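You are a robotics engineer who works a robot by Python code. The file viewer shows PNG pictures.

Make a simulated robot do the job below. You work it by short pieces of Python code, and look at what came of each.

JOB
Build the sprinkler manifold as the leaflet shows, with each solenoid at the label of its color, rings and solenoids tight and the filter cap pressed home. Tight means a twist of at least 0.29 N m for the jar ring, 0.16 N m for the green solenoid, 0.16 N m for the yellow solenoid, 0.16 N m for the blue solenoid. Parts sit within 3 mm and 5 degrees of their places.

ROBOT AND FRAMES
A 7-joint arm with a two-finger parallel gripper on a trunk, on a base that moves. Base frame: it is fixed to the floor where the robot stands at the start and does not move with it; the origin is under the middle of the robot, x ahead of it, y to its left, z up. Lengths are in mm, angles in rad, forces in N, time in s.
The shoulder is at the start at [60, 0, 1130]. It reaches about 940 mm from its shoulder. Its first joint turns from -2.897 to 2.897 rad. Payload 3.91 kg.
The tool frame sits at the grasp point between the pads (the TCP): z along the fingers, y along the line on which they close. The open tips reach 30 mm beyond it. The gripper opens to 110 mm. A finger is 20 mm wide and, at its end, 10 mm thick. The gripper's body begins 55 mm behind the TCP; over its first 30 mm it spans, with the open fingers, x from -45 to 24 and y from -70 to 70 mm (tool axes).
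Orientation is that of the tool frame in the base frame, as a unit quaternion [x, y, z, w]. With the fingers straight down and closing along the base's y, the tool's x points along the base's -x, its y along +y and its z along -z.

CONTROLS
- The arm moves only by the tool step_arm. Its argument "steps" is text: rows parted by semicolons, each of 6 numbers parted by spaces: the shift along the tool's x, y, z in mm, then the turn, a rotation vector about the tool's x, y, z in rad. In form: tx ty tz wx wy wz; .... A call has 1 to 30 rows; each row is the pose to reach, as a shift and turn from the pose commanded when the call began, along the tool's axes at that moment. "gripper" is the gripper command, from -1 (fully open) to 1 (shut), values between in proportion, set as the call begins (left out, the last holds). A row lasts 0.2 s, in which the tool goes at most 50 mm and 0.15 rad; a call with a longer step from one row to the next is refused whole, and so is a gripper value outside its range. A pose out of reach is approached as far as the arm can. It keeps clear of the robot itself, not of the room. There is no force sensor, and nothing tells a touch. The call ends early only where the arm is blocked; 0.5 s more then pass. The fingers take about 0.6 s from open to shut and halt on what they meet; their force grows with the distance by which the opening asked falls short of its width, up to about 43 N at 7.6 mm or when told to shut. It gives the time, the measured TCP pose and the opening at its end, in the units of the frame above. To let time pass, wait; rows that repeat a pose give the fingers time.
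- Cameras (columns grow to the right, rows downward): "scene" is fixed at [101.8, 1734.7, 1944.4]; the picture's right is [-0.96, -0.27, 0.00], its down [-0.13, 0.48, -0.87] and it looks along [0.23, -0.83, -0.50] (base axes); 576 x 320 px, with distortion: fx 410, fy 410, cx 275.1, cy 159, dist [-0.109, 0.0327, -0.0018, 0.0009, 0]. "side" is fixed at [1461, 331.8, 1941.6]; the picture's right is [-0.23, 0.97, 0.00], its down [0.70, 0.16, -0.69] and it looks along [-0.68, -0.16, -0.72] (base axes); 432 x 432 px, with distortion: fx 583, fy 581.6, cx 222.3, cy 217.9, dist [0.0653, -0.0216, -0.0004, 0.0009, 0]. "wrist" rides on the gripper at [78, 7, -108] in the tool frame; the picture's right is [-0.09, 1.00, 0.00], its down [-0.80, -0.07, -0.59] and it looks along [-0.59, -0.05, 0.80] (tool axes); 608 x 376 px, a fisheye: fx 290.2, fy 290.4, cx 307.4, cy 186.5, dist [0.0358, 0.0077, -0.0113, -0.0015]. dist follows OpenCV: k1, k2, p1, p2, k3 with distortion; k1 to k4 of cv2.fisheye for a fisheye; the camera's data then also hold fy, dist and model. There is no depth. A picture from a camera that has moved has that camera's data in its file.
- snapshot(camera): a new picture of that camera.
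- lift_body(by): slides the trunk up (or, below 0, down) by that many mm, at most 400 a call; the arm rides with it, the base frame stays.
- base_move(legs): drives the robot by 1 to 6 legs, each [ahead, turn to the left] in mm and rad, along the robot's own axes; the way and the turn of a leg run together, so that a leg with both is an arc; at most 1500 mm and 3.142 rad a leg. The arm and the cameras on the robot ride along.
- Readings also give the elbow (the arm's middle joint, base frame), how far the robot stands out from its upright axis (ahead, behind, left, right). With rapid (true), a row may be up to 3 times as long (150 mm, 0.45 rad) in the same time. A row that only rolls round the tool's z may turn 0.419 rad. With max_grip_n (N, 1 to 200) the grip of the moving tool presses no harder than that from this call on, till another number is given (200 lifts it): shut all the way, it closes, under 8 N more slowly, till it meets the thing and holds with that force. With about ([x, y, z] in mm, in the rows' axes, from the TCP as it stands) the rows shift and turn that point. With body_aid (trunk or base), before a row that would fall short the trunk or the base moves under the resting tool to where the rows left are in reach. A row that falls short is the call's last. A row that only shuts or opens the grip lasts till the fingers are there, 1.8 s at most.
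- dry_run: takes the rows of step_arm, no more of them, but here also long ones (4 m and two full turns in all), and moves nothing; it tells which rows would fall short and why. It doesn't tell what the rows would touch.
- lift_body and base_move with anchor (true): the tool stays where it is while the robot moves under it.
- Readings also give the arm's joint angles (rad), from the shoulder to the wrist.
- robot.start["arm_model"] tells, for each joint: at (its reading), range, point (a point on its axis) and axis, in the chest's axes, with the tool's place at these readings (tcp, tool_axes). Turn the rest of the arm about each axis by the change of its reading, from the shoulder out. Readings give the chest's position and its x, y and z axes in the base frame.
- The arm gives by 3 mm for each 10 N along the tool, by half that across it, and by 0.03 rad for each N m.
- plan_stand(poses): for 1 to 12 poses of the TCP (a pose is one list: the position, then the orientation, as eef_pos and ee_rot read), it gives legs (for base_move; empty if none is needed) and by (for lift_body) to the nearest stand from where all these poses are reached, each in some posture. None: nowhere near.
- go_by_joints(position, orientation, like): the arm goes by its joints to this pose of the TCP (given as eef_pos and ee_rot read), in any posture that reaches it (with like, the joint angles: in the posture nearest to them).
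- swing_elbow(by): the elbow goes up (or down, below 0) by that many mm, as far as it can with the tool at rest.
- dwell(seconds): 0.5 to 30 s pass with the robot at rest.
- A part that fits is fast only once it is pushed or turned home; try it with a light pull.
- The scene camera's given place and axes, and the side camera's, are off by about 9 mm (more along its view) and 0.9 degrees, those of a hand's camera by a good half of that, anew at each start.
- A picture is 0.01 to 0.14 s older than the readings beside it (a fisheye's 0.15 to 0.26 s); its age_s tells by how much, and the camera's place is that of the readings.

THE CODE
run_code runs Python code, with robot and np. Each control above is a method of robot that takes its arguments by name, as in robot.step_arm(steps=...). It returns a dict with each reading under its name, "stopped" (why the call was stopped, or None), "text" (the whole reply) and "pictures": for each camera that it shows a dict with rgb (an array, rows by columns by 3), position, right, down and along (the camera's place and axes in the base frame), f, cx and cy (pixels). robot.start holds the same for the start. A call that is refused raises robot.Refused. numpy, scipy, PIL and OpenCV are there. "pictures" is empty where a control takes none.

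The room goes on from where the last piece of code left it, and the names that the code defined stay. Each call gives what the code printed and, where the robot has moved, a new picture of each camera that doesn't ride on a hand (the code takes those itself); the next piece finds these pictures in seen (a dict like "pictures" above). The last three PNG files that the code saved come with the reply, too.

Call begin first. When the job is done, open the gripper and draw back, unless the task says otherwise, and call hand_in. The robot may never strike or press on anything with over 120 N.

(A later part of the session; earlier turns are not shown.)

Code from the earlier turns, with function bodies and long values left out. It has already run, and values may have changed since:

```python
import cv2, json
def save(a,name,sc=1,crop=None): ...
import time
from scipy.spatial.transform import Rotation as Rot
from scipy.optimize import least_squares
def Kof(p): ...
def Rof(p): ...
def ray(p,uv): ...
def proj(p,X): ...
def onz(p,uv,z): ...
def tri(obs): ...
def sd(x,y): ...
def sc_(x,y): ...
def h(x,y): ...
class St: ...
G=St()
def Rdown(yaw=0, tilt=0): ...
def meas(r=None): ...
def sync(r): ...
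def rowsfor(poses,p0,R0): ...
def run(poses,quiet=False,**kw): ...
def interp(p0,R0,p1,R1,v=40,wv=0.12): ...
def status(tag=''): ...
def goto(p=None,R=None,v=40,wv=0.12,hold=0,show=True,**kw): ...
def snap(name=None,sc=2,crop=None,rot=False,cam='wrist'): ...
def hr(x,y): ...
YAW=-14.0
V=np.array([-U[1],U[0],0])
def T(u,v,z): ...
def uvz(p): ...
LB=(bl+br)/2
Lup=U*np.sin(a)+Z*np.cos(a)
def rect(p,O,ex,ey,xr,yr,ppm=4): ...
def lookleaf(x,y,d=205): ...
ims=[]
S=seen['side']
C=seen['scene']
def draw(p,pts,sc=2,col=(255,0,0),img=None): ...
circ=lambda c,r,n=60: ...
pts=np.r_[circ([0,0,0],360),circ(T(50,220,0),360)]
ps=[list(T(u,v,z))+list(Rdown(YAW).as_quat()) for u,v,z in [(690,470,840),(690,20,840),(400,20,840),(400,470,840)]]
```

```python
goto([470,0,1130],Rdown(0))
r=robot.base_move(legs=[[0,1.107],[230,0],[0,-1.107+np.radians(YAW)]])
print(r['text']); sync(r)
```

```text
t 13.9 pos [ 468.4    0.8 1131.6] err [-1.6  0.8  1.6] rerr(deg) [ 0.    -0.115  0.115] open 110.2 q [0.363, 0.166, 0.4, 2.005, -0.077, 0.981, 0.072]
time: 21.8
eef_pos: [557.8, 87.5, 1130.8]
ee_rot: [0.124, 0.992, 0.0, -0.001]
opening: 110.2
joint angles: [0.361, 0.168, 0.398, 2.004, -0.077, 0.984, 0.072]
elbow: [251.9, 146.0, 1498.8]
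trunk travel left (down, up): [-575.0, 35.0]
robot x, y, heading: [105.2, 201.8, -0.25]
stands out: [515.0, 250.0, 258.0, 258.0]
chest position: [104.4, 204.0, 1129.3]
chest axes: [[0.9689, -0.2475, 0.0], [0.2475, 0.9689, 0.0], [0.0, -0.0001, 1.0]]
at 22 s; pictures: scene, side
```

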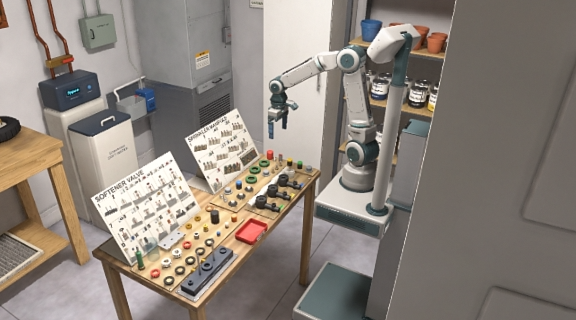

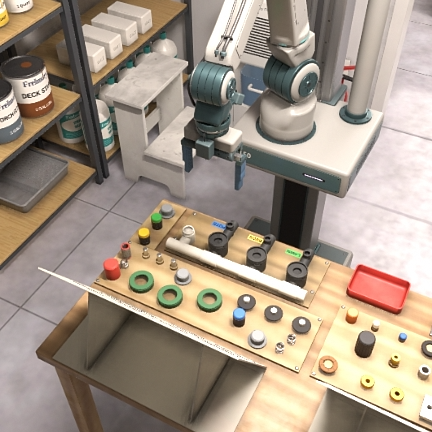

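```python
SV=[]
def sv(u,v,z,yaw=0,tilt=0,name=None):
    goto(T(u,v,z),Rdown(YAW+yaw,tilt),hold=1,show=False)
    p=snap(name); SV.append(p)
    pm,Rm=meas()
    print(len(SV)-1,uvz(pm-G.p),np.degrees((Rm*G.R.inv()).as_rotvec()),G.last['joint angles'],G.last['chest position'])
    return p
for u,v in [(470,90),(470,240),(470,390),(570,390),(570,240),(570,90),(660,90),(660,240),(660,390)]:
    sv(u,v,950)
def top(ps): return np.vstack([cv2.resize(p['rgb'][:250],None,fx=2,fy=2,interpolation=cv2.INTER_CUBIC) for p in ps])
save(top(SV[0:3]),'a.png');save(top(SV[3:6]),'b.png');save(top(SV[6:9]),'c.png')
```

```text
0 [-1.29   2.231  1.3  ] [ 0.     0.    -0.136] [0.536, 0.45, 0.216, 2.257, -0.215, 0.452, -0.147] [104.5, 203.8, 1129.3]
1 [1.837 3.377 0.8  ] [ 0.     0.    -0.364] [0.112, 0.421, 0.194, 2.325, -0.201, 0.412, 0.251] [104.3, 203.9, 1129.3]
2 [ 1.202 -0.64   1.4  ] [ 0.    0.   -0.25] [-0.26, 0.476, 0.209, 2.204, -0.209, 0.478, 0.632] [104.5, 204.3, 1129.3]
3 [ 0.521 -0.509 -0.2  ] [ 0.014  0.114 -0.25 ] [-0.194, 0.634, 0.206, 1.888, -0.202, 0.641, 0.522] [104.2, 204.2, 1129.3]
4 [-1.49  -0.346  1.   ] [ 0.114 -0.014 -0.25 ] [0.124, 0.576, 0.202, 2.002, -0.197, 0.583, 0.209] [104.6, 204.4, 1129.3]
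5 [ 0.623  1.051 -0.9  ] [ 0.114 -0.014 -0.25 ] [0.452, 0.616, 0.227, 1.934, -0.223, 0.618, -0.086] [104.6, 204.4, 1129.0]
6 [-0.198 -0.315 -1.   ] [ 0.014  0.114 -0.25 ] [0.384, 0.784, 0.218, 1.588, -0.216, 0.796, -0.075] [104.2, 204.2, 1129.0]
7 [ 0.697 -0.55   0.5  ] [-0.014 -0.114 -0.364] [0.108, 0.749, 0.204, 1.653, -0.202, 0.761, 0.19] [104.4, 203.7, 1129.0]
8 [-1.002  0.114  0.2  ] [ 0.     0.    -0.136] [-0.154, 0.799, 0.216, 1.555, -0.215, 0.812, 0.456] [104.5, 204.3, 1129.3]
at 34 s; pictures: scene, side, a.png, b.png, c.png
```

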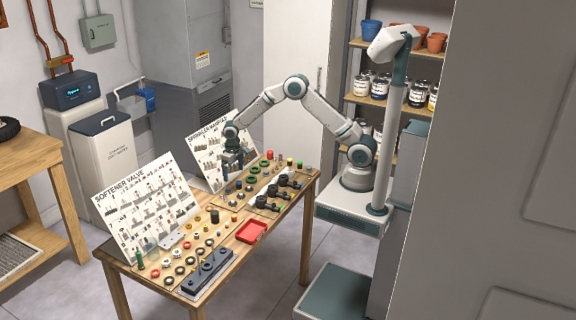

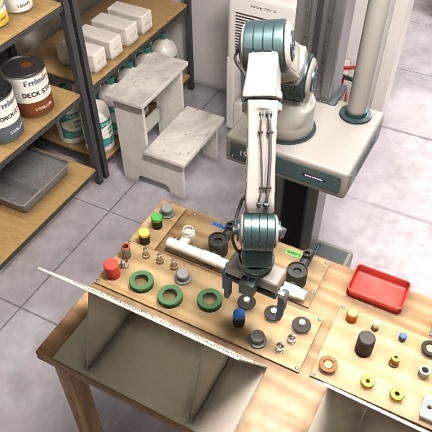

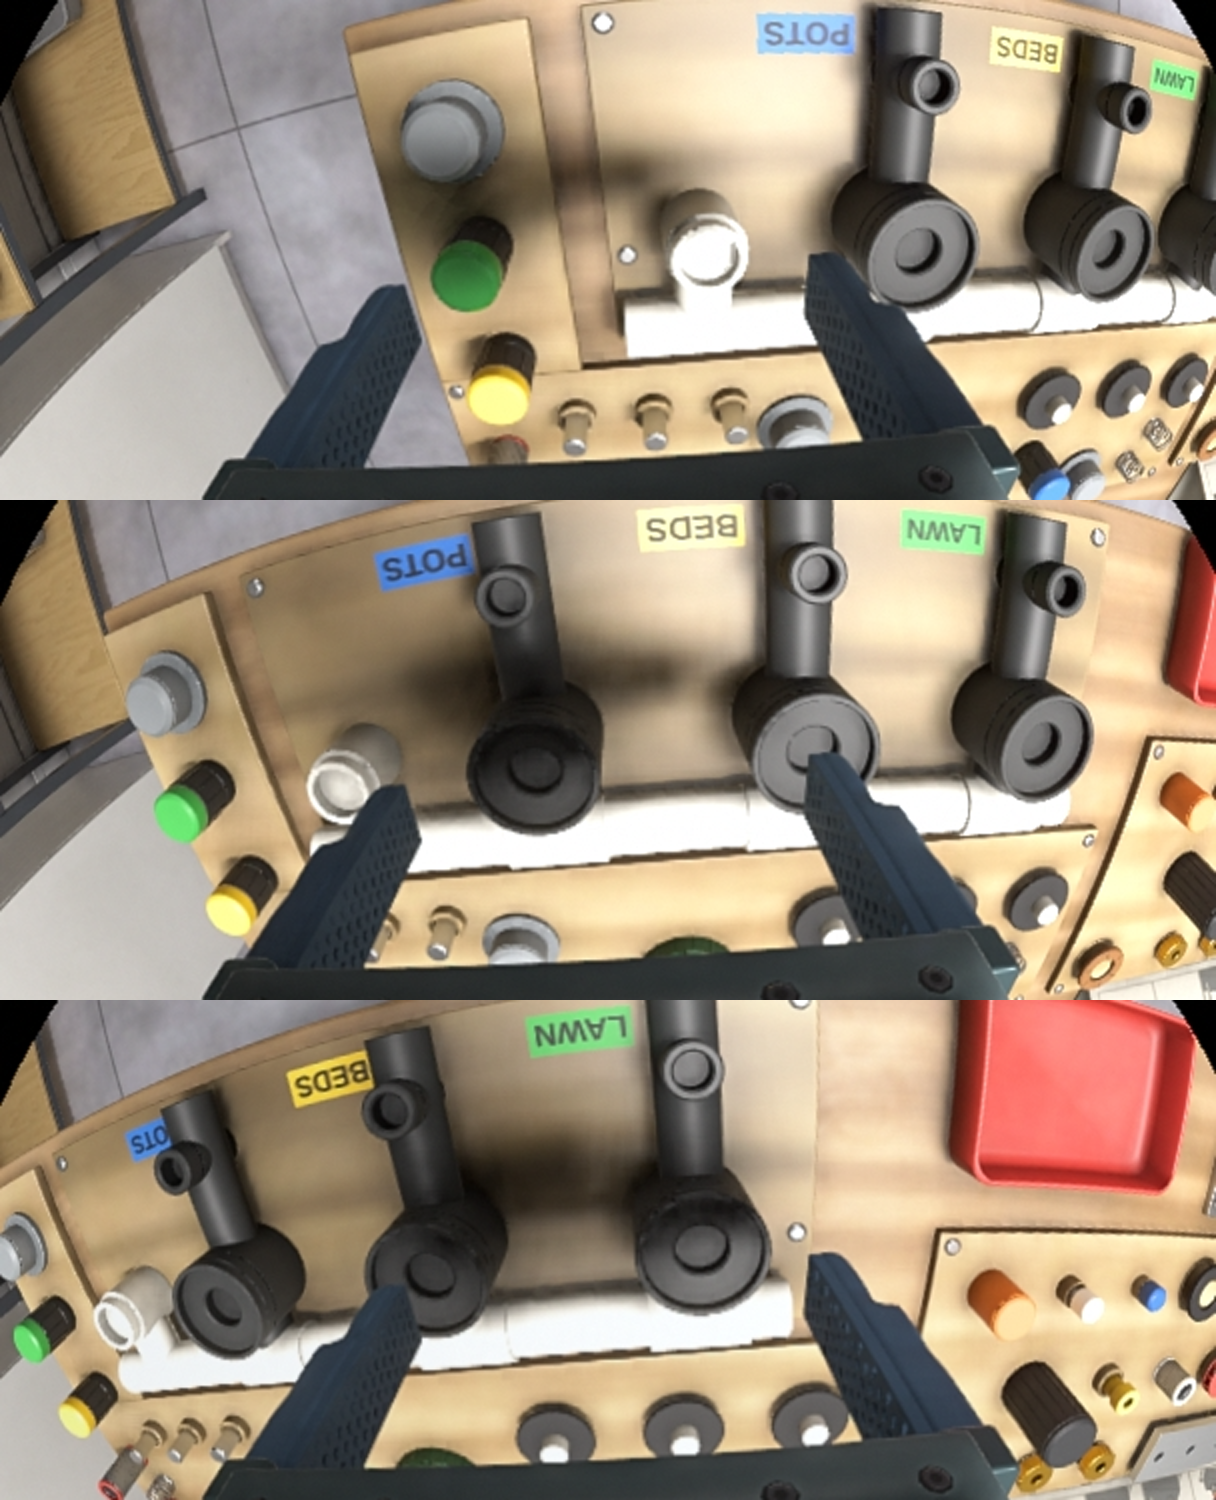

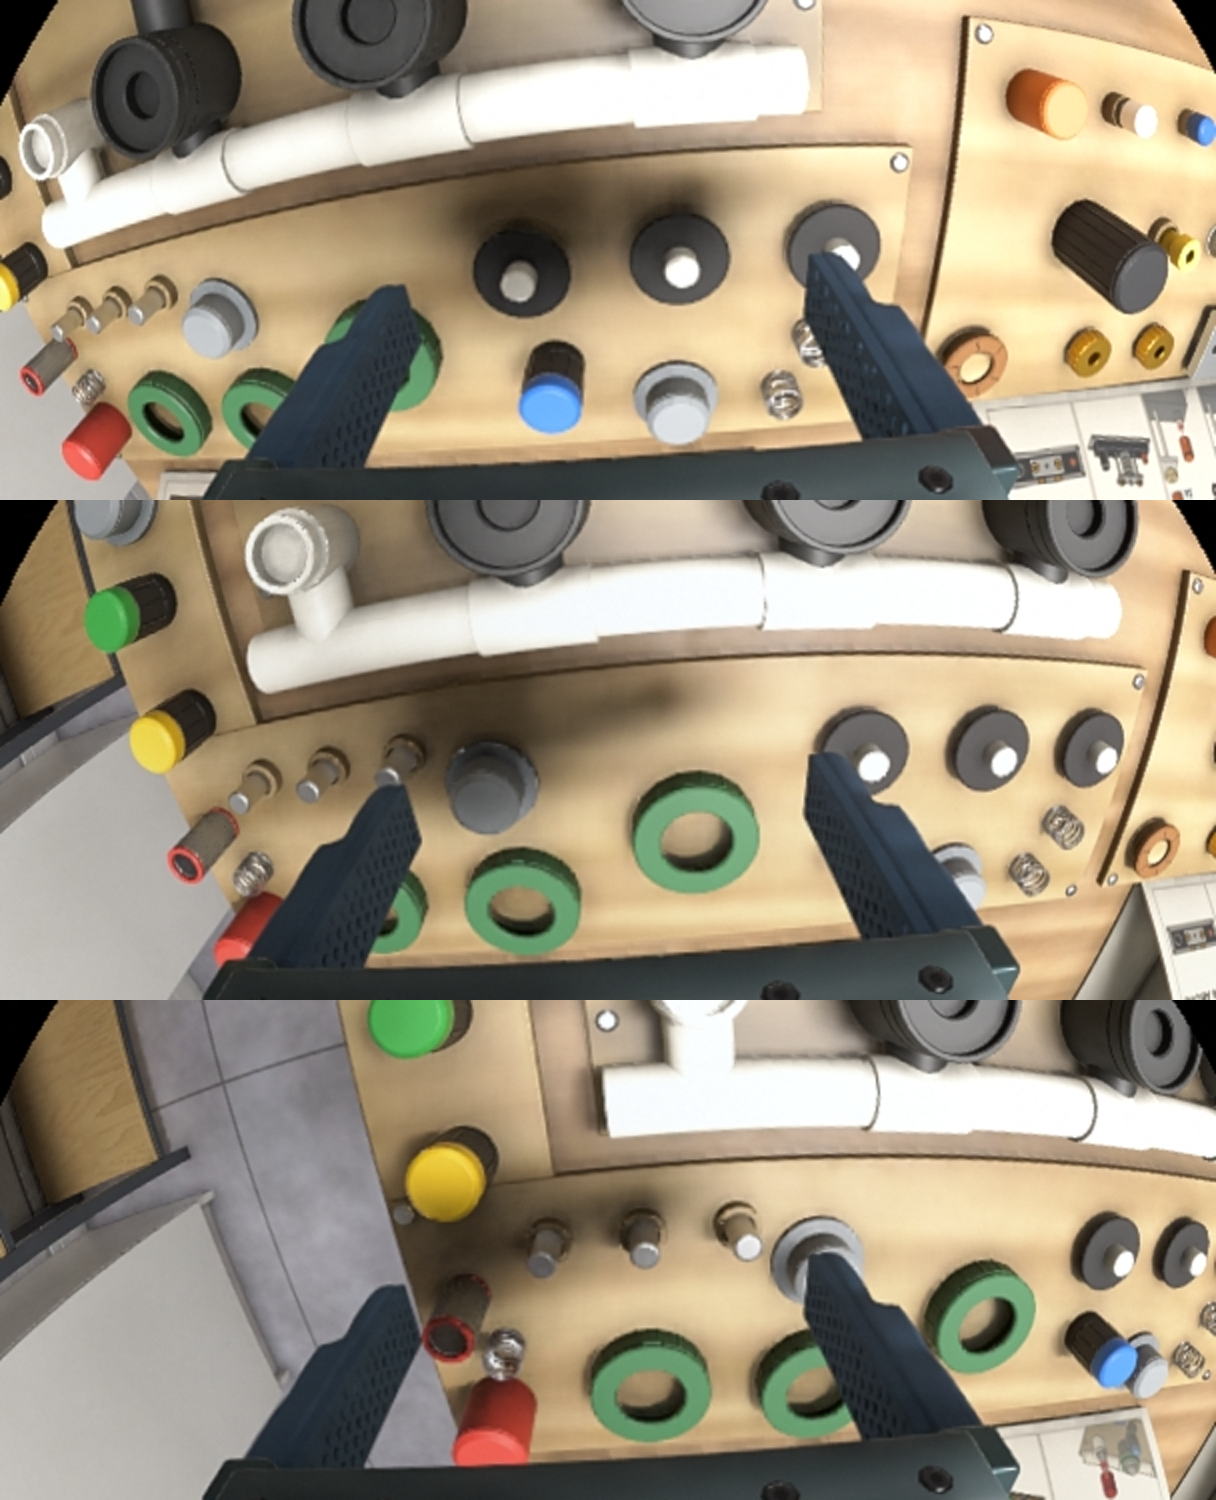

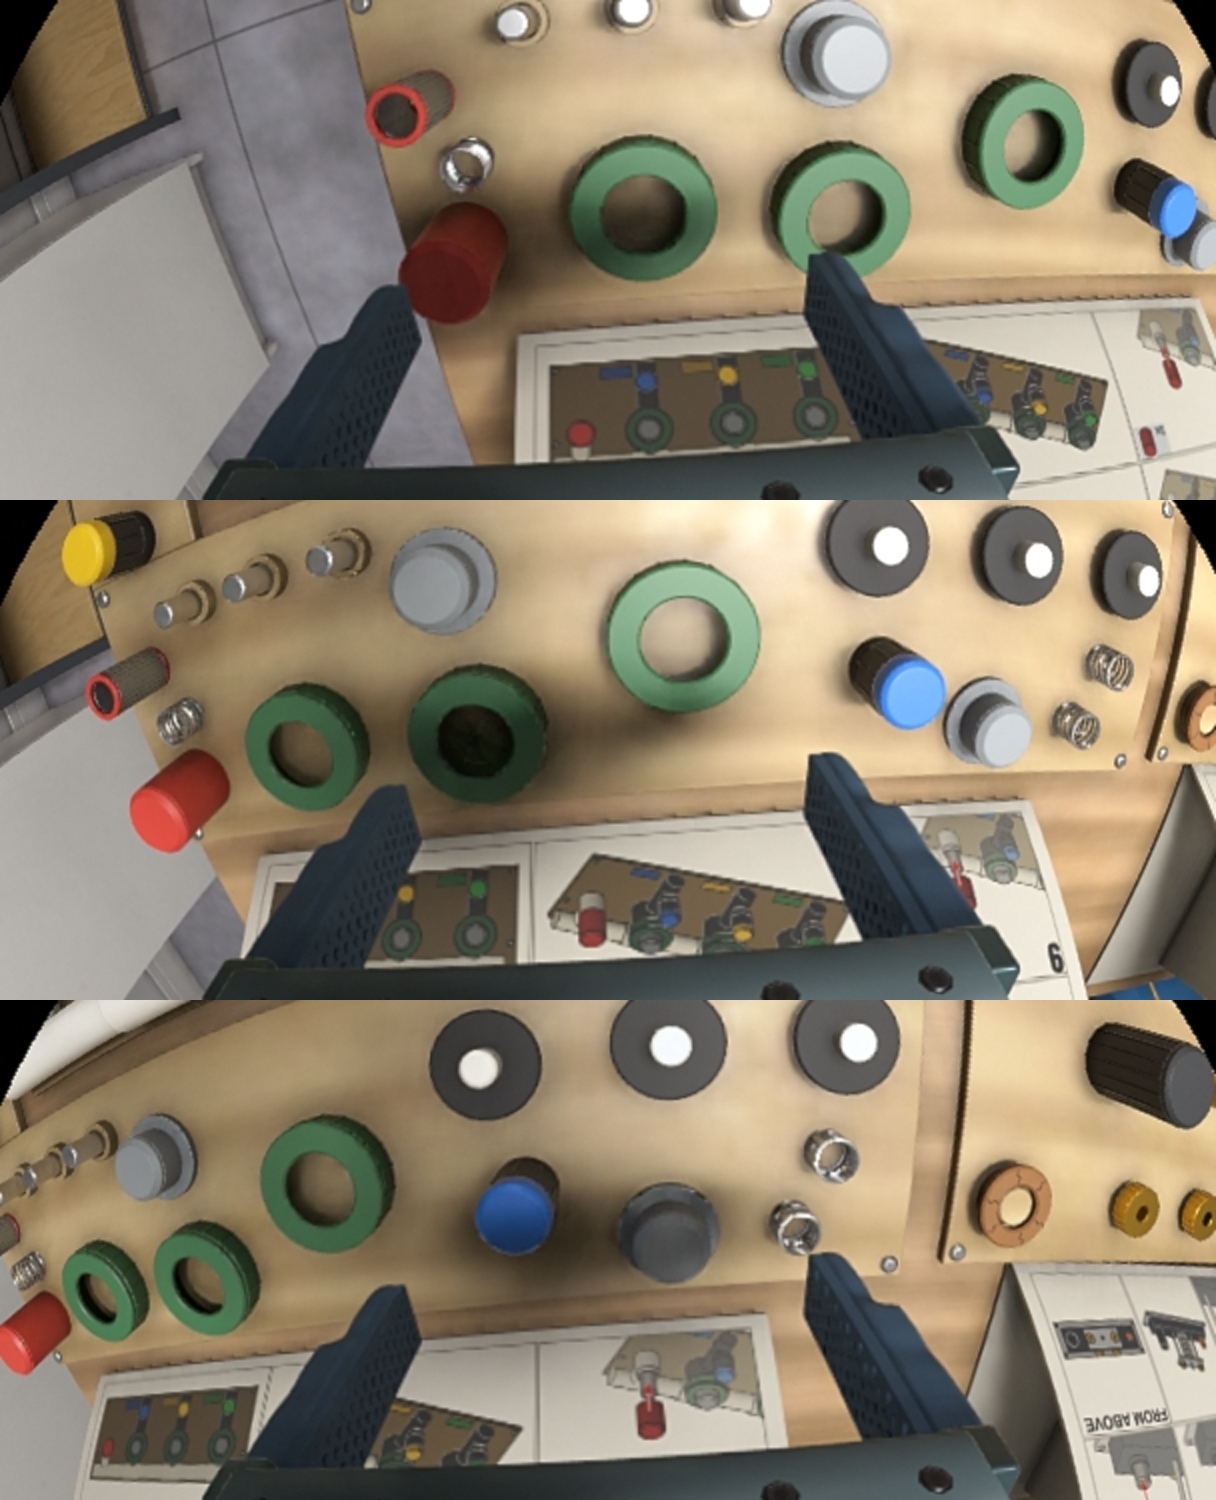

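```python
for u,v,z,y,t in [(600,380,950,45,0),(600,380,950,90,0),(590,380,950,170,0),(590,240,950,170,0),(590,100,950,170,0),(480,120,950,170,0),(480,330,950,170,0),(500,300,950,90,0),(560,140,950,90,0),(560,140,950,0,0),(560,140,950,-90,0),(500,300,950,-90,0),(620,380,950,-90,0),(600,380,950,-150,0),(600,300,1020,-45,0),(560,240,1020,0,0),(560,300,960,0,-20),(620,200,960,0,20)]:
    sv(u,v,z,y,t)
def grid(ps,nc=2,sc=1.25):
    ims=[cv2.resize(p['rgb'][:250],None,fx=sc,fy=sc,interpolation=cv2.INTER_CUBIC) for p in ps]
    while len(ims)%nc: ims.append(ims[0]*0)
    return np.vstack([np.hstack(ims[i:i+nc]) for i in range(0,len(ims),nc)])
save(grid(SV[9:17]),'a.png');save(grid(SV[17:27]),'b.png')
```

```text
9 [0.59 0.91 0.4 ] [-0.049 -0.252  0.214] [-0.019, 0.703, 0.4, 1.801, -0.398, 0.71, -0.154] [104.6, 204.2, 1129.3]
10 [-0.503 -0.083  0.3  ] [ 0.051 -0.251  0.031] [0.112, 0.747, 0.579, 1.806, -0.572, 0.756, -0.803] [104.5, 204.2, 1129.3]
11 [ 0.159 -1.072  0.4  ] [ 0.112 -0.024  0.234] [0.314, 0.864, 0.885, 1.838, -0.867, 0.88, -1.977] [104.1, 204.0, 1130.7]
12 [ 0.192 -0.918  0.5  ] [ 0.224 -0.048  0.234] [0.63, 0.824, 0.899, 1.925, -0.874, 0.841, -2.225] [104.8, 203.8, 1130.2]
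13 [-0.284  0.037 -0.3  ] [ 0.224 -0.048  0.234] [0.902, 0.853, 0.902, 1.873, -0.876, 0.873, -2.525] [104.1, 203.8, 1129.3]
14 [-1.496  2.808  1.6  ] [ 0.088 -0.136  0.099] [1.044, 0.667, 0.937, 2.258, -0.925, 0.67, -2.396] [104.3, 205.9, 1130.3]
15 [-3.548  0.687  1.1  ] [ 0.112 -0.024  0.099] [0.475, 0.654, 0.915, 2.258, -0.906, 0.658, -1.859] [104.3, 205.4, 1130.3]
16 [-0.211 -0.494 -0.4  ] [ 0.231 -0.11  -0.059] [0.307, 0.546, 0.595, 2.21, -0.595, 0.541, -0.831] [104.6, 205.6, 1129.8]
17 [ 0.806 -0.484 -1.8  ] [ 0.322 -0.039  0.031] [0.665, 0.658, 0.609, 2.004, -0.595, 0.661, -1.246] [103.2, 204.9, 1129.3]
18 [-0.697  0.171  0.1  ] [-0.014 -0.114 -0.25 ] [0.342, 0.572, 0.202, 2.007, -0.199, 0.578, -0.007] [103.2, 204.6, 1129.3]
19 [-0.381  1.796  0.5  ] [ 0.161 -0.02  -0.22 ] [0.024, 0.572, -0.187, 2.007, 0.188, 0.576, 1.229] [103.2, 204.7, 1129.3]
20 [-0.623  0.331 -0.2  ] [-0.09  -0.071 -0.129] [-0.377, 0.478, -0.204, 2.21, 0.206, 0.469, 1.58] [103.2, 204.7, 1129.3]
21 [ 0.234 -0.581 -0.5  ] [-0.09  -0.071 -0.059] [-0.443, 0.714, -0.194, 1.724, 0.192, 0.721, 1.717] [103.3, 204.8, 1129.5]
22 [-0.964 -1.126 -1.   ] [ 0.032 -0.227  0.098] [-0.654, 0.716, -0.457, 1.805, 0.456, 0.724, 2.56] [103.2, 204.9, 1129.5]
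23 [-1.475  0.317  0.6  ] [-0.226 -0.399  0.022] [-0.19, 0.504, -0.035, 1.845, 0.023, 0.789, 0.923] [103.3, 204.9, 1129.7]
24 [-0.779  0.12   0.9  ] [-0.17  -0.441 -0.009] [0.07, 0.414, 0.134, 2.005, -0.082, 0.721, 0.106] [103.3, 204.9, 1129.7]
25 [1.126 0.268 1.3  ] [0.253 0.032 0.199] [-0.033, 0.695, 0.157, 1.758, -0.047, 1.042, 0.195] [103.7, 204.9, 1129.7]
26 [0.436 0.451 1.   ] [ 0.049 -0.182  0.372] [0.127, 0.543, 0.094, 2.068, -0.145, 0.183, 0.073] [103.2, 204.7, 1129.7]
at 71 s; pictures: scene, side, a.png, b.png
```

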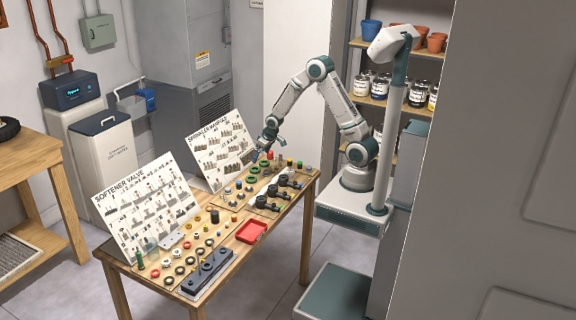

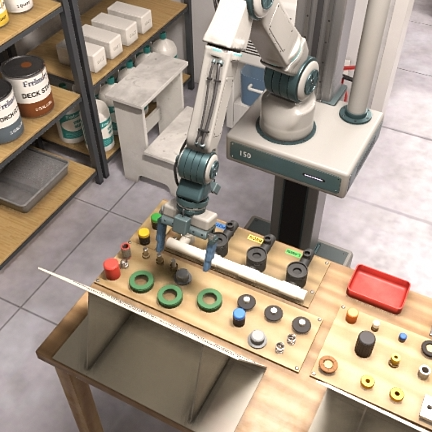

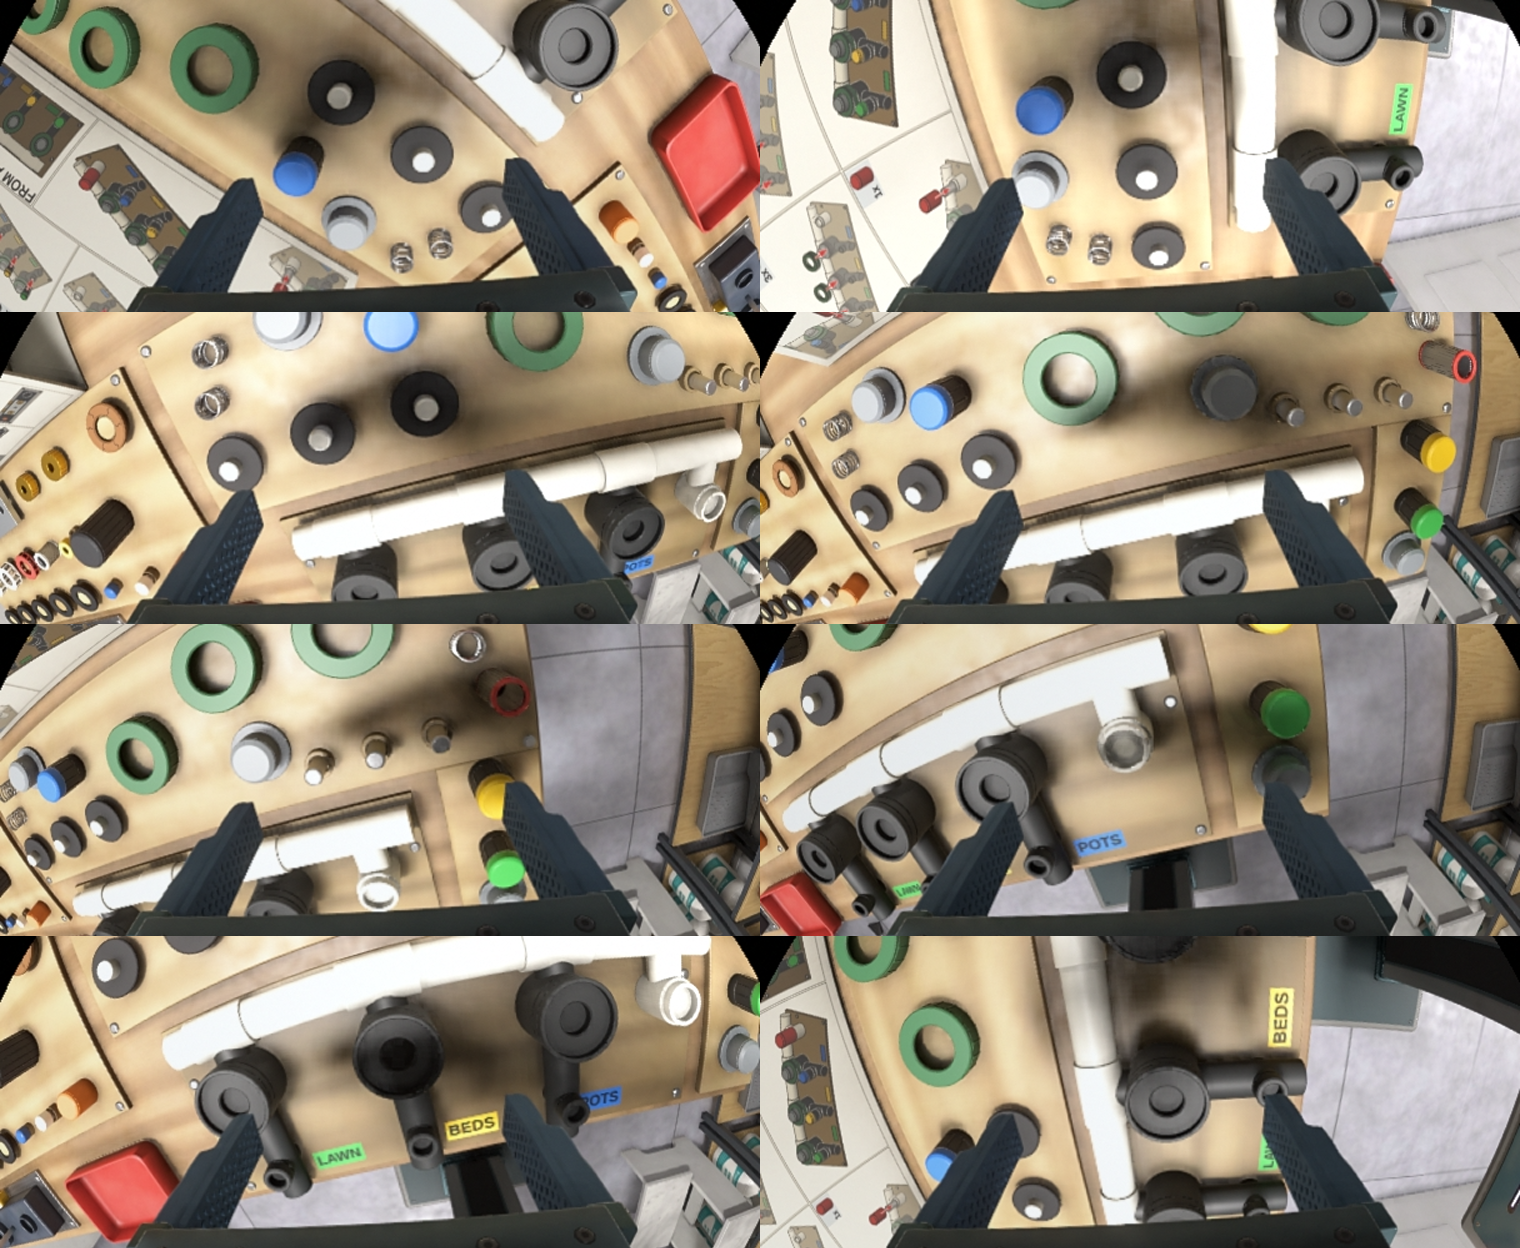

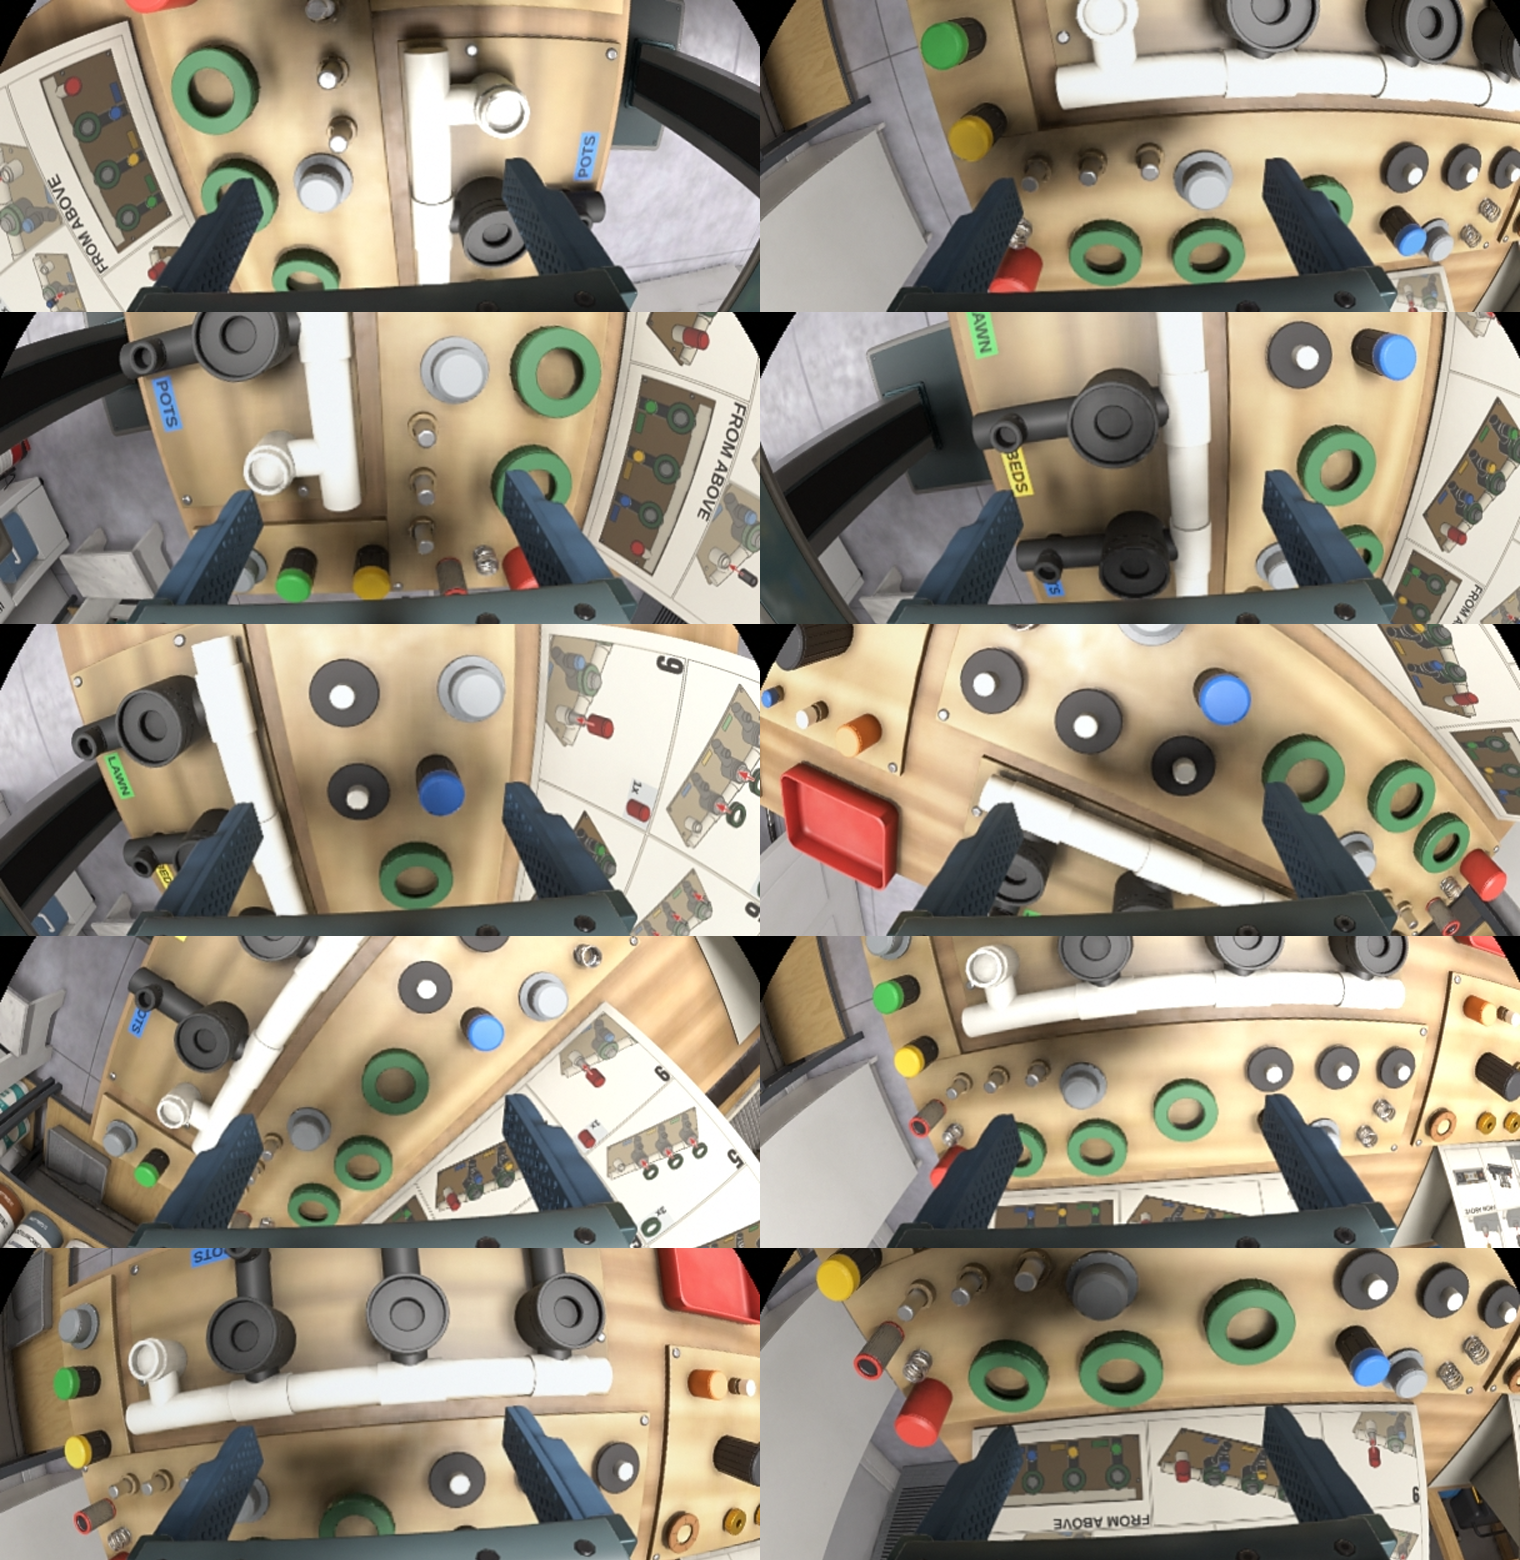

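```python
yt=[(0,0)]*9+[(45,0),(90,0),(170,0),(170,0),(170,0),(170,0),(170,0),(90,0),(90,0),(0,0),(-90,0),(-90,0),(-90,0),(-150,0),(-45,0),(0,0),(0,-20),(0,20)]
for p,(y,t) in zip(SV,yt): p['cmdR']=Rdown(YAW+y,t)
# nominal mount
Ms=[p['Rt'].inv()*Rot.from_matrix(Rof(p)) for p in SV]
M0=Rot.concatenate(Ms).mean(); c0=np.mean([p['Rt'].inv().apply(p['position']-p['tcp']) for p in SV],0)
print(c0,np.std([p['Rt'].inv().apply(p['position']-p['tcp']) for p in SV],0),M0.as_matrix())
O2={0:dict(scrA=(602,21),scrB=(627,254),SG=(466,278),SY=(499,397),P1=(574,447),P2=(656,441),P3=(736,435),D1=(1062,412),D2=(1134,403),portB=(932,85),portY=(1134,110),WS=(710,254)),
1:dict(scrA=(255,87),portB=(504,97),portY=(818,73),portG=(1062,90),scrC=(1098,37),SG=(178,316),SY=(229,410),scrE=(1089,341),D3=(1047,413),WS=(339,287)),
2:dict(portG=(693,69),portY=(388,110),portB=(173,169),scrD=(797,232),D1=(553,456),D2=(685,445),D3=(817,435),scrA=(62,163)),
3:dict(scrE=(900,162),D1=(517,287),D2=(682,271),SB=(551,407)),
4:dict(scrE=(1139,181),D1=(873,266),D2=(1004,263),D3=(1106,261),SG=(110,120),SY=(155,243),P1=(238,302),P2=(308,291),P3=(388,274),scrF=(1071,390),WS=(279,55)),
5:dict(scrB=(607,21),SY=(443,187),P1=(542,265),P2=(646,254),P3=(747,247),D1=(1122,264),D2=(1197,264),SB=(1117,364)),
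7:dict(D1=(891,46),D2=(1039,60),D3=(1149,80),SB=(912,194),scrF=(1120,261),SY=(86,56),P1=(164,116),P2=(234,89),P3=(319,62)),
8:dict(D1=(478,69),D2=(671,46),D3=(859,43),SB=(513,215),scrF=(889,264))}
O1={9:dict(D1=(339,96),D2=(423,161),D3=(491,215),SB=(295,175),scrD=(577,98)),
10:dict(D1=(369,80),D2=(387,180),D3=(398,256),SB=(278,113),scrE=(445,266),scrF=(291,280),scrC=(629,204)),
11:dict(D3=(229,159),D2=(320,125),D1=(426,96),scrF=(146,39)),12:dict(SB=(169,97),D1=(223,155),SY=(679,143),SG=(669,212)),
13:dict(P3=(313,152),P2=(374,137),P1=(442,121),SG=(506,247),SB=(46,162),scrB=(415,223)),14:dict(scrB=(410,78),scrA=(441,206),SG=(526,90)),
15:dict(D3=(103,35),scrD=(194,148),scrA=(675,157)),17:dict(P3=(339,145),P2=(328,82),scrB=(472,50),scrA=(611,54)),
19:dict(P3=(427,126),P2=(426,185),P1=(424,237),scrA=(187,187),SG=(292,273),SY=(371,274)),20:dict(D1=(546,45),SB=(635,45)),
21:dict(D2=(341,73),D1=(357,175),SB=(441,170),scrD=(180,16),scrC=(78,57)),22:dict(D3=(223,61),D2=(324,104),D1=(424,147),SB=(465,75),scrE=(183,91)),
23:dict(D1=(427,53),SB=(485,97),SG=(146,239),scrA=(112,140)),24:dict(SG=(126,61),SY=(148,127),D1=(514,138),D2=(584,137),D3=(641,132)),
25:dict(D1=(460,237),SG=(66,136),SY=(77,205),scrE=(643,172)),26:dict(D1=(616,41),D2=(693,54),SB=(612,123),P1=(143,65),P2=(199,49),P3=(263,32))}
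OB=[(i,n,(np.array(q)+.5)/sc-.5) for O,sc in((O2,2),(O1,1.25)) for i,d in O.items() for n,q in d.items()]
names=sorted({n for _,n,_ in OB})
X0=np.array([tri([(SV[i],q) for i,m,q in OB if m==n])[0] for n in names])
def camat(p,tp,tR,mount):
    c,M=mount; q=dict(p); Rm=(tR*M).as_matrix()
    q['position']=tp+tR.apply(c); q['right'],q['down'],q['along']=Rm.T; return q
def fitmount(kind):
    def res(x):
        mount=(c0+x[:3],M0*Rot.from_rotvec(x[3:6]/100)); X=x[6:].reshape(-1,3)
        cams=[camat(p,*( (p['cmd'],p['cmdR']) if kind=='cmd' else (p['tcp'],p['Rt'])),mount) for p in SV]
        return np.concatenate([proj(cams[i],X[names.index(n)])-q for i,n,q in OB])
    o=least_squares(res,np.r_[np.zeros(6),X0.ravel()],loss='soft_l1')
    print(kind,o.x[:6],'rms',np.sqrt(np.mean(o.fun**2)))
    return o
o1=fitmount('cmd');o2=fitmount('meas')
for n,a,b in zip(names,uvz(o1.x[6:].reshape(-1,3)),uvz(o2.x[6:].reshape(-1,3))): print(n,a,b)
```

```text
[  77.46     7.275 -107.86 ] [0.833 0.977 0.948] [[-0.088 -0.801 -0.592]
 [ 0.996 -0.071 -0.053]
 [ 0.    -0.594  0.804]]
cmd [ 2.047  4.466  1.463 -1.187 -0.641 -1.037] rms 1.6619845878103547
meas [ 1.164  3.961 -0.6   -0.738 -0.612 -0.803] rms 1.6562060730163979
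D1 [601.963 348.823 842.832] [601.795 348.776 845.633]
D2 [600.433 416.99  842.393] [600.635 416.473 845.636]
D3 [599.334 485.584 841.893] [599.299 484.141 846.214]
P1 [588.695  62.373 851.534] [588.335  63.181 853.504]
P2 [587.703 103.838 852.002] [587.605 104.478 853.811]
P3 [587.6   143.319 850.252] [587.578 144.004 852.325]
SB [654.843 356.087 858.823] [654.811 355.819 861.237]
SG [488.805  32.754 858.515] [488.238  33.916 859.73 ]
SY [549.427  33.428 858.581] [549.001  34.358 860.176]
WS [489.222 127.208 853.554] [487.647 129.068 859.012]
portB [421.823 209.755 855.057] [421.723 212.252 859.352]
portG [418.31  423.271 852.14 ] [419.681 422.159 860.676]
portY [420.009 316.067 854.392] [420.563 317.025 860.307]
scrA [400.776  94.233 823.348] [400.247  96.23  825.492]
scrB [500.864  95.453 824.367] [500.501  97.077 824.884]
scrC [393.2   467.428 821.311] [397.392 468.604 826.316]
scrD [495.415 471.02  821.196] [496.408 470.47  824.994]
scrE [563.105 518.198 819.978] [563.3   515.964 824.959]
scrF [697.883 515.978 826.69 ] [698.102 515.195 829.819]
at 71 s; pictures: none, as the robot has not moved
```

```python
nv=len(SV)
def res(x,sp=1.0,sr=0.3):
    mount=(c0+x[:3],M0*Rot.from_rotvec(x[3:6]/100)); D=x[6:6+6*nv].reshape(-1,6); X=x[6+6*nv:].reshape(-1,3)
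    cams=[camat(p,p['cmd']+d[:3],Rot.from_rotvec(np.radians(d[3:]))*p['cmdR'],mount) for p,d in zip(SV,D)]
    return np.r_[np.concatenate([proj(cams[i],X[names.index(n)])-q for i,n,q in OB])/0.5,(D[:,:3]/sp).ravel(),(D[:,3:]/sr).ravel()]
t0=time.time()
o=least_squares(res,np.r_[o1.x[:6],np.zeros(6*nv),o1.x[6:]],max_nfev=10)
print(time.time()-t0,o.x[:6],np.sqrt(np.mean((o.fun[:2*len(OB)]*.5)**2)))
for i,d in enumerate(o.x[6:6+6*nv].reshape(-1,6)): print(i,yt[i],uvz(d[:3]),uvz(d[3:]),round(SV[i]['age_s'],2),[(n,np.round(o.fun[2*k:2*k+2]*.5,1)) for k,(j,n,q) in enumerate(OB) if j==i and np.abs(o.fun[2*k:2*k+2]).max()>2])
for n,a in zip(names,uvz(o.x[6+6*nv:].reshape(-1,3))): print(n,a)
```

```text
7.195781469345093 [ 0.097  3.849  2.336 -0.594 -0.462 -1.135] 0.4651122851124138
0 (0, 0) [0.03 0.32 1.  ] [ 0.348 -0.086 -0.015] 0.19 []
1 (0, 0) [ 0.843  1.502 -0.782] [-0.098  0.074 -0.019] 0.2 []
2 (0, 0) [ 0.689 -0.034  0.381] [-0.361  0.063 -0.129] 0.2 [('D2', array([0., 1.]))]
3 (0, 0) [ 0.007 -0.389 -0.557] [ 0.008 -0.005 -0.166] 0.21 []
4 (0, 0) [-1.799 -1.116  1.568] [-0.15  -0.066 -0.262] 0.21 [('P3', array([-0.5,  1.8])), ('WS', array([ 0.3, -1.1]))]
5 (0, 0) [-0.643  0.702 -0.537] [ 0.275 -0.086 -0.354] 0.18 []
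6 (0, 0) [ 0. -0.  0.] [-0. -0. -0.] 0.18 []
7 (0, 0) [0.14  1.928 0.141] [-0.343 -0.114 -0.428] 0.19 []
8 (0, 0) [-0.377  0.365 -0.527] [-0.115  0.076  0.109] 0.19 []
9 (45, 0) [0.826 0.316 1.029] [ 0.113 -0.267  0.304] 0.2 []
10 (90, 0) [-0.089 -0.221 -1.21 ] [ 0.031 -0.053 -2.108] 0.21 [('scrE', array([-1.1, -0.4]))]
11 (170, 0) [-0.379  0.734  0.436] [-0.156 -0.069 -0.927] 0.2 [('D3', array([ 0.2, -1.2])), ('D2', array([-0.2,  1.5]))]
12 (170, 0) [ 0.97  -0.031  1.191] [ 0.11  -0.242  0.243] 0.19 [('SY', array([ 1.1, -0.3]))]
13 (170, 0) [-0.95   0.328 -1.56 ] [-0.015 -0.008  0.326] 0.19 []
14 (170, 0) [-0.483  0.64  -0.755] [ 0.082 -0.097 -0.081] 0.19 []
15 (170, 0) [-1.553  0.038 -0.862] [-0.276  0.452  0.277] 0.2 []
16 (90, 0) [ 0. -0.  0.] [ 0.  0. -0.] 0.19 []
17 (90, 0) [ 1.54  -1.676 -0.424] [-0.237 -0.087 -0.241] 0.18 []
18 (0, 0) [0. 0. 0.] [ 0. -0. -0.] 0.21 []
19 (-90, 0) [ 1.297 -0.352 -1.623] [-0.106  0.44   2.446] 0.2 [('P3', array([-1.1, -0.3])), ('SG', array([0.9, 1.2]))]
20 (-90, 0) [ 0.262 -0.124  0.582] [ 0.02  -0.183 -0.008] 0.21 []
21 (-90, 0) [-0.224 -0.103 -0.503] [ 0.008 -0.19  -0.128] 0.2 []
22 (-150, 0) [ 0.584 -0.608 -1.081] [0.004 0.089 1.231] 0.19 [('D2', array([ 0.8, -1. ])), ('SB', array([-1. , -0.2]))]
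23 (-45, 0) [-0.249 -0.217 -0.119] [ 0.022 -0.131  0.077] 0.2 []
24 (0, 0) [ 0.26  -1.353  1.746] [ 0.271 -0.08  -0.418] 0.19 [('D2', array([-0.6, -1.3])), ('D3', array([1.2, 1.8]))]
25 (0, -20) [-0.128 -0.799  1.939] [0.048 0.175 0.   ] 0.21 []
26 (0, 20) [-0.574  0.149  0.526] [0.026 0.334 0.279] 0.18 []
D1 [602.091 348.811 842.881]
D2 [600.79  416.476 842.773]
D3 [599.53  485.378 840.571]
P1 [588.459  63.29  851.766]
P2 [588.036 104.031 851.58 ]
P3 [587.531 143.429 850.143]
SB [654.716 356.141 858.999]
SG [489.449  33.45  857.874]
SY [549.617  34.165 858.096]
WS [488.469 127.635 856.334]
portB [422.786 210.573 856.128]
portG [419.386 422.303 852.727]
portY [420.899 316.094 856.267]
scrA [402.029  94.464 822.906]
scrB [501.383  96.044 823.4  ]
scrC [394.86  468.369 820.051]
scrD [495.912 470.118 820.851]
scrE [562.244 515.372 821.793]
scrF [699.718 516.583 823.494]
at 71 s; pictures: none, as the robot has not moved
```

```python
MOUNT=(c0+o.x[:3],M0*Rot.from_rotvec(o.x[3:6]/100))
XP={n:a for n,a in zip(names,o.x[6+6*nv:].reshape(-1,3))}
def snap(name=None,sc=2,crop=None,rot=False,wait=0.8):
    if wait: G.last=robot.dwell(seconds=wait)
    r=robot.snapshot(camera='wrist'); p=dict(r['pictures']['wrist'])
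    if 'eef_pos' in r: G.last=r
    p['tcp'],p['Rt']=meas(); p['open']=G.last['opening']; p['cmd']=G.p.copy(); p['cmdR']=G.R; p['q']=np.array(G.last['joint angles']); p['chest']=np.array(G.last['chest position'])
    p=camat(p,G.p,G.R,MOUNT)
    if name:
        a=p['rgb']
        if crop: a=a[crop[1]:crop[3],crop[0]:crop[2]]
        if rot: a=np.ascontiguousarray(a[::-1,::-1])
        save(a,name,sc)
    return p
SV1=SV; SV=[]
def sv(u,v,z,yaw=0,tilt=0,name=None):
    goto(T(u,v,z),Rdown(YAW+yaw,tilt),hold=1,show=False)
    p=snap(name); p['yt']=(yaw,tilt); SV.append(p)
    pm,Rm=meas()
    print(len(SV)-1,uvz(pm-G.p),np.degrees((Rm*G.R.inv()).as_rotvec()),G.last['chest position'])
    return p
L=[(660,90,940,0,0),(670,250,940,0,0),(660,420,940,0,0),(590,420,940,0,0),(580,250,940,0,0),(580,90,940,0,0),(490,70,940,0,0),(480,210,940,0,0),(480,316,940,0,0),(480,422,940,0,0),
(490,422,940,90,0),(600,420,940,90,0),(620,250,940,90,0),(490,316,940,90,0),(490,210,940,90,0),(600,100,940,90,0),
(590,100,940,170,0),(470,150,940,170,0),(470,360,940,170,0),(600,420,940,170,0),(620,250,940,170,0),(560,300,1000,45,0),
(490,316,940,-90,0),(620,400,940,-90,0),(600,120,940,-90,0),(490,160,940,-90,0),(600,300,1020,-45,0),(560,240,1020,0,0),(560,300,950,0,-25),(620,200,950,0,25),(520,320,950,0,20)]
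for a in L: sv(*a)
save(grid(SV[0:10]),'a.png');save(grid(SV[10:20]),'b.png');save(grid(SV[20:]),'c.png')
```

```text
0 [ 2.057 -1.505 -1.2  ] [-0.128 -0.1   -0.009] [103.3, 204.7, 1129.7]
1 [ 1.011 -0.661  1.1  ] [-0.128 -0.1   -0.009] [103.3, 204.8, 1129.7]
2 [ 0.422 -2.116  2.1  ] [-0.128 -0.1   -0.009] [103.3, 204.8, 1129.5]
3 [-0.351 -3.891 -0.3  ] [-0.128 -0.1   -0.009] [103.3, 204.8, 1129.5]
4 [-0.376 -0.773 -0.2  ] [-0.128 -0.1   -0.009] [103.3, 204.8, 1129.5]
5 [ 1.415  0.341 -1.   ] [-0.128 -0.1   -0.009] [103.2, 204.7, 1129.5]
6 [-1.319  0.002  1.   ] [-0.128 -0.1   -0.009] [103.2, 204.7, 1129.5]
7 [ 0.572 -0.001  0.9  ] [-0.128 -0.1   -0.009] [103.2, 204.7, 1129.5]
8 [ 0.614 -1.177  0.3  ] [-0.128 -0.1   -0.009] [103.2, 204.7, 1129.5]
9 [ 0.245 -0.292 -0.7  ] [-0.128 -0.1   -0.009] [104.8, 203.9, 1130.6]
10 [ 0.189 -0.492 -1.1  ] [ 0.031 -0.412  0.031] [104.8, 203.9, 1130.6]
11 [1.658 0.855 0.5  ] [ 0.051 -0.251 -0.059] [104.8, 203.9, 1130.6]
12 [0.88  0.341 2.   ] [ 0.051 -0.251 -0.059] [105.0, 204.8, 1129.5]
13 [ 0.097 -1.183  0.   ] [ 0.051 -0.251 -0.059] [104.9, 204.9, 1129.5]
14 [-0.964  0.357  0.7  ] [ 0.051 -0.251 -0.059] [104.9, 204.8, 1129.5]
15 [ 0.509  0.151 -2.   ] [ 0.051 -0.251 -0.059] [104.9, 204.7, 1129.5]
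16 [-1.35  1.42 -1.3 ] [-0.136 -0.088  0.234] [104.9, 204.7, 1129.4]
17 [ 0.785  1.287 -0.9  ] [-0.024 -0.112  0.099] [104.9, 204.8, 1129.4]
18 [-0.344  0.426 -1.4  ] [-0.024 -0.112  0.099] [104.9, 204.9, 1129.8]
19 [ 2.165 -1.595 -1.1  ] [-0.024 -0.112  0.099] [105.0, 204.9, 1129.8]
20 [ 0.322  0.511 -1.1  ] [-0.024 -0.112  0.099] [105.0, 204.8, 1129.2]
21 [-0.717  0.633  0.7  ] [-0.08  -0.141 -0.038] [105.0, 204.8, 1129.9]
22 [0.608 1.314 0.8  ] [-0.071  0.09   0.031] [104.9, 204.9, 1129.6]
23 [0.805 0.276 2.1  ] [-0.071  0.09   0.031] [105.0, 204.9, 1129.6]
24 [ 0.885 -0.276  0.   ] [-0.071  0.09   0.031] [104.9, 204.8, 1130.0]
25 [ 0.823 -1.45  -0.1  ] [-0.071  0.09   0.031] [104.9, 204.8, 1130.0]
26 [ 0.053 -0.023  1.9  ] [-0.256  0.013  0.178] [105.0, 204.9, 1129.9]
27 [-0.173  0.168  0.1  ] [-0.042 -0.341 -0.136] [104.9, 204.8, 1129.9]
28 [0.57 2.5  2.1 ] [ 0.107 -0.106  0.202] [105.0, 204.9, 1129.9]
29 [ 0.581 -0.955  0.5  ] [0.021 0.228 0.237] [104.9, 204.8, 1129.9]
30 [ 1.242  0.933 -1.3  ] [-0.23  -0.168 -0.037] [104.9, 204.9, 1129.9]
at 151 s; pictures: scene, side, a.png, b.png, c.png
```

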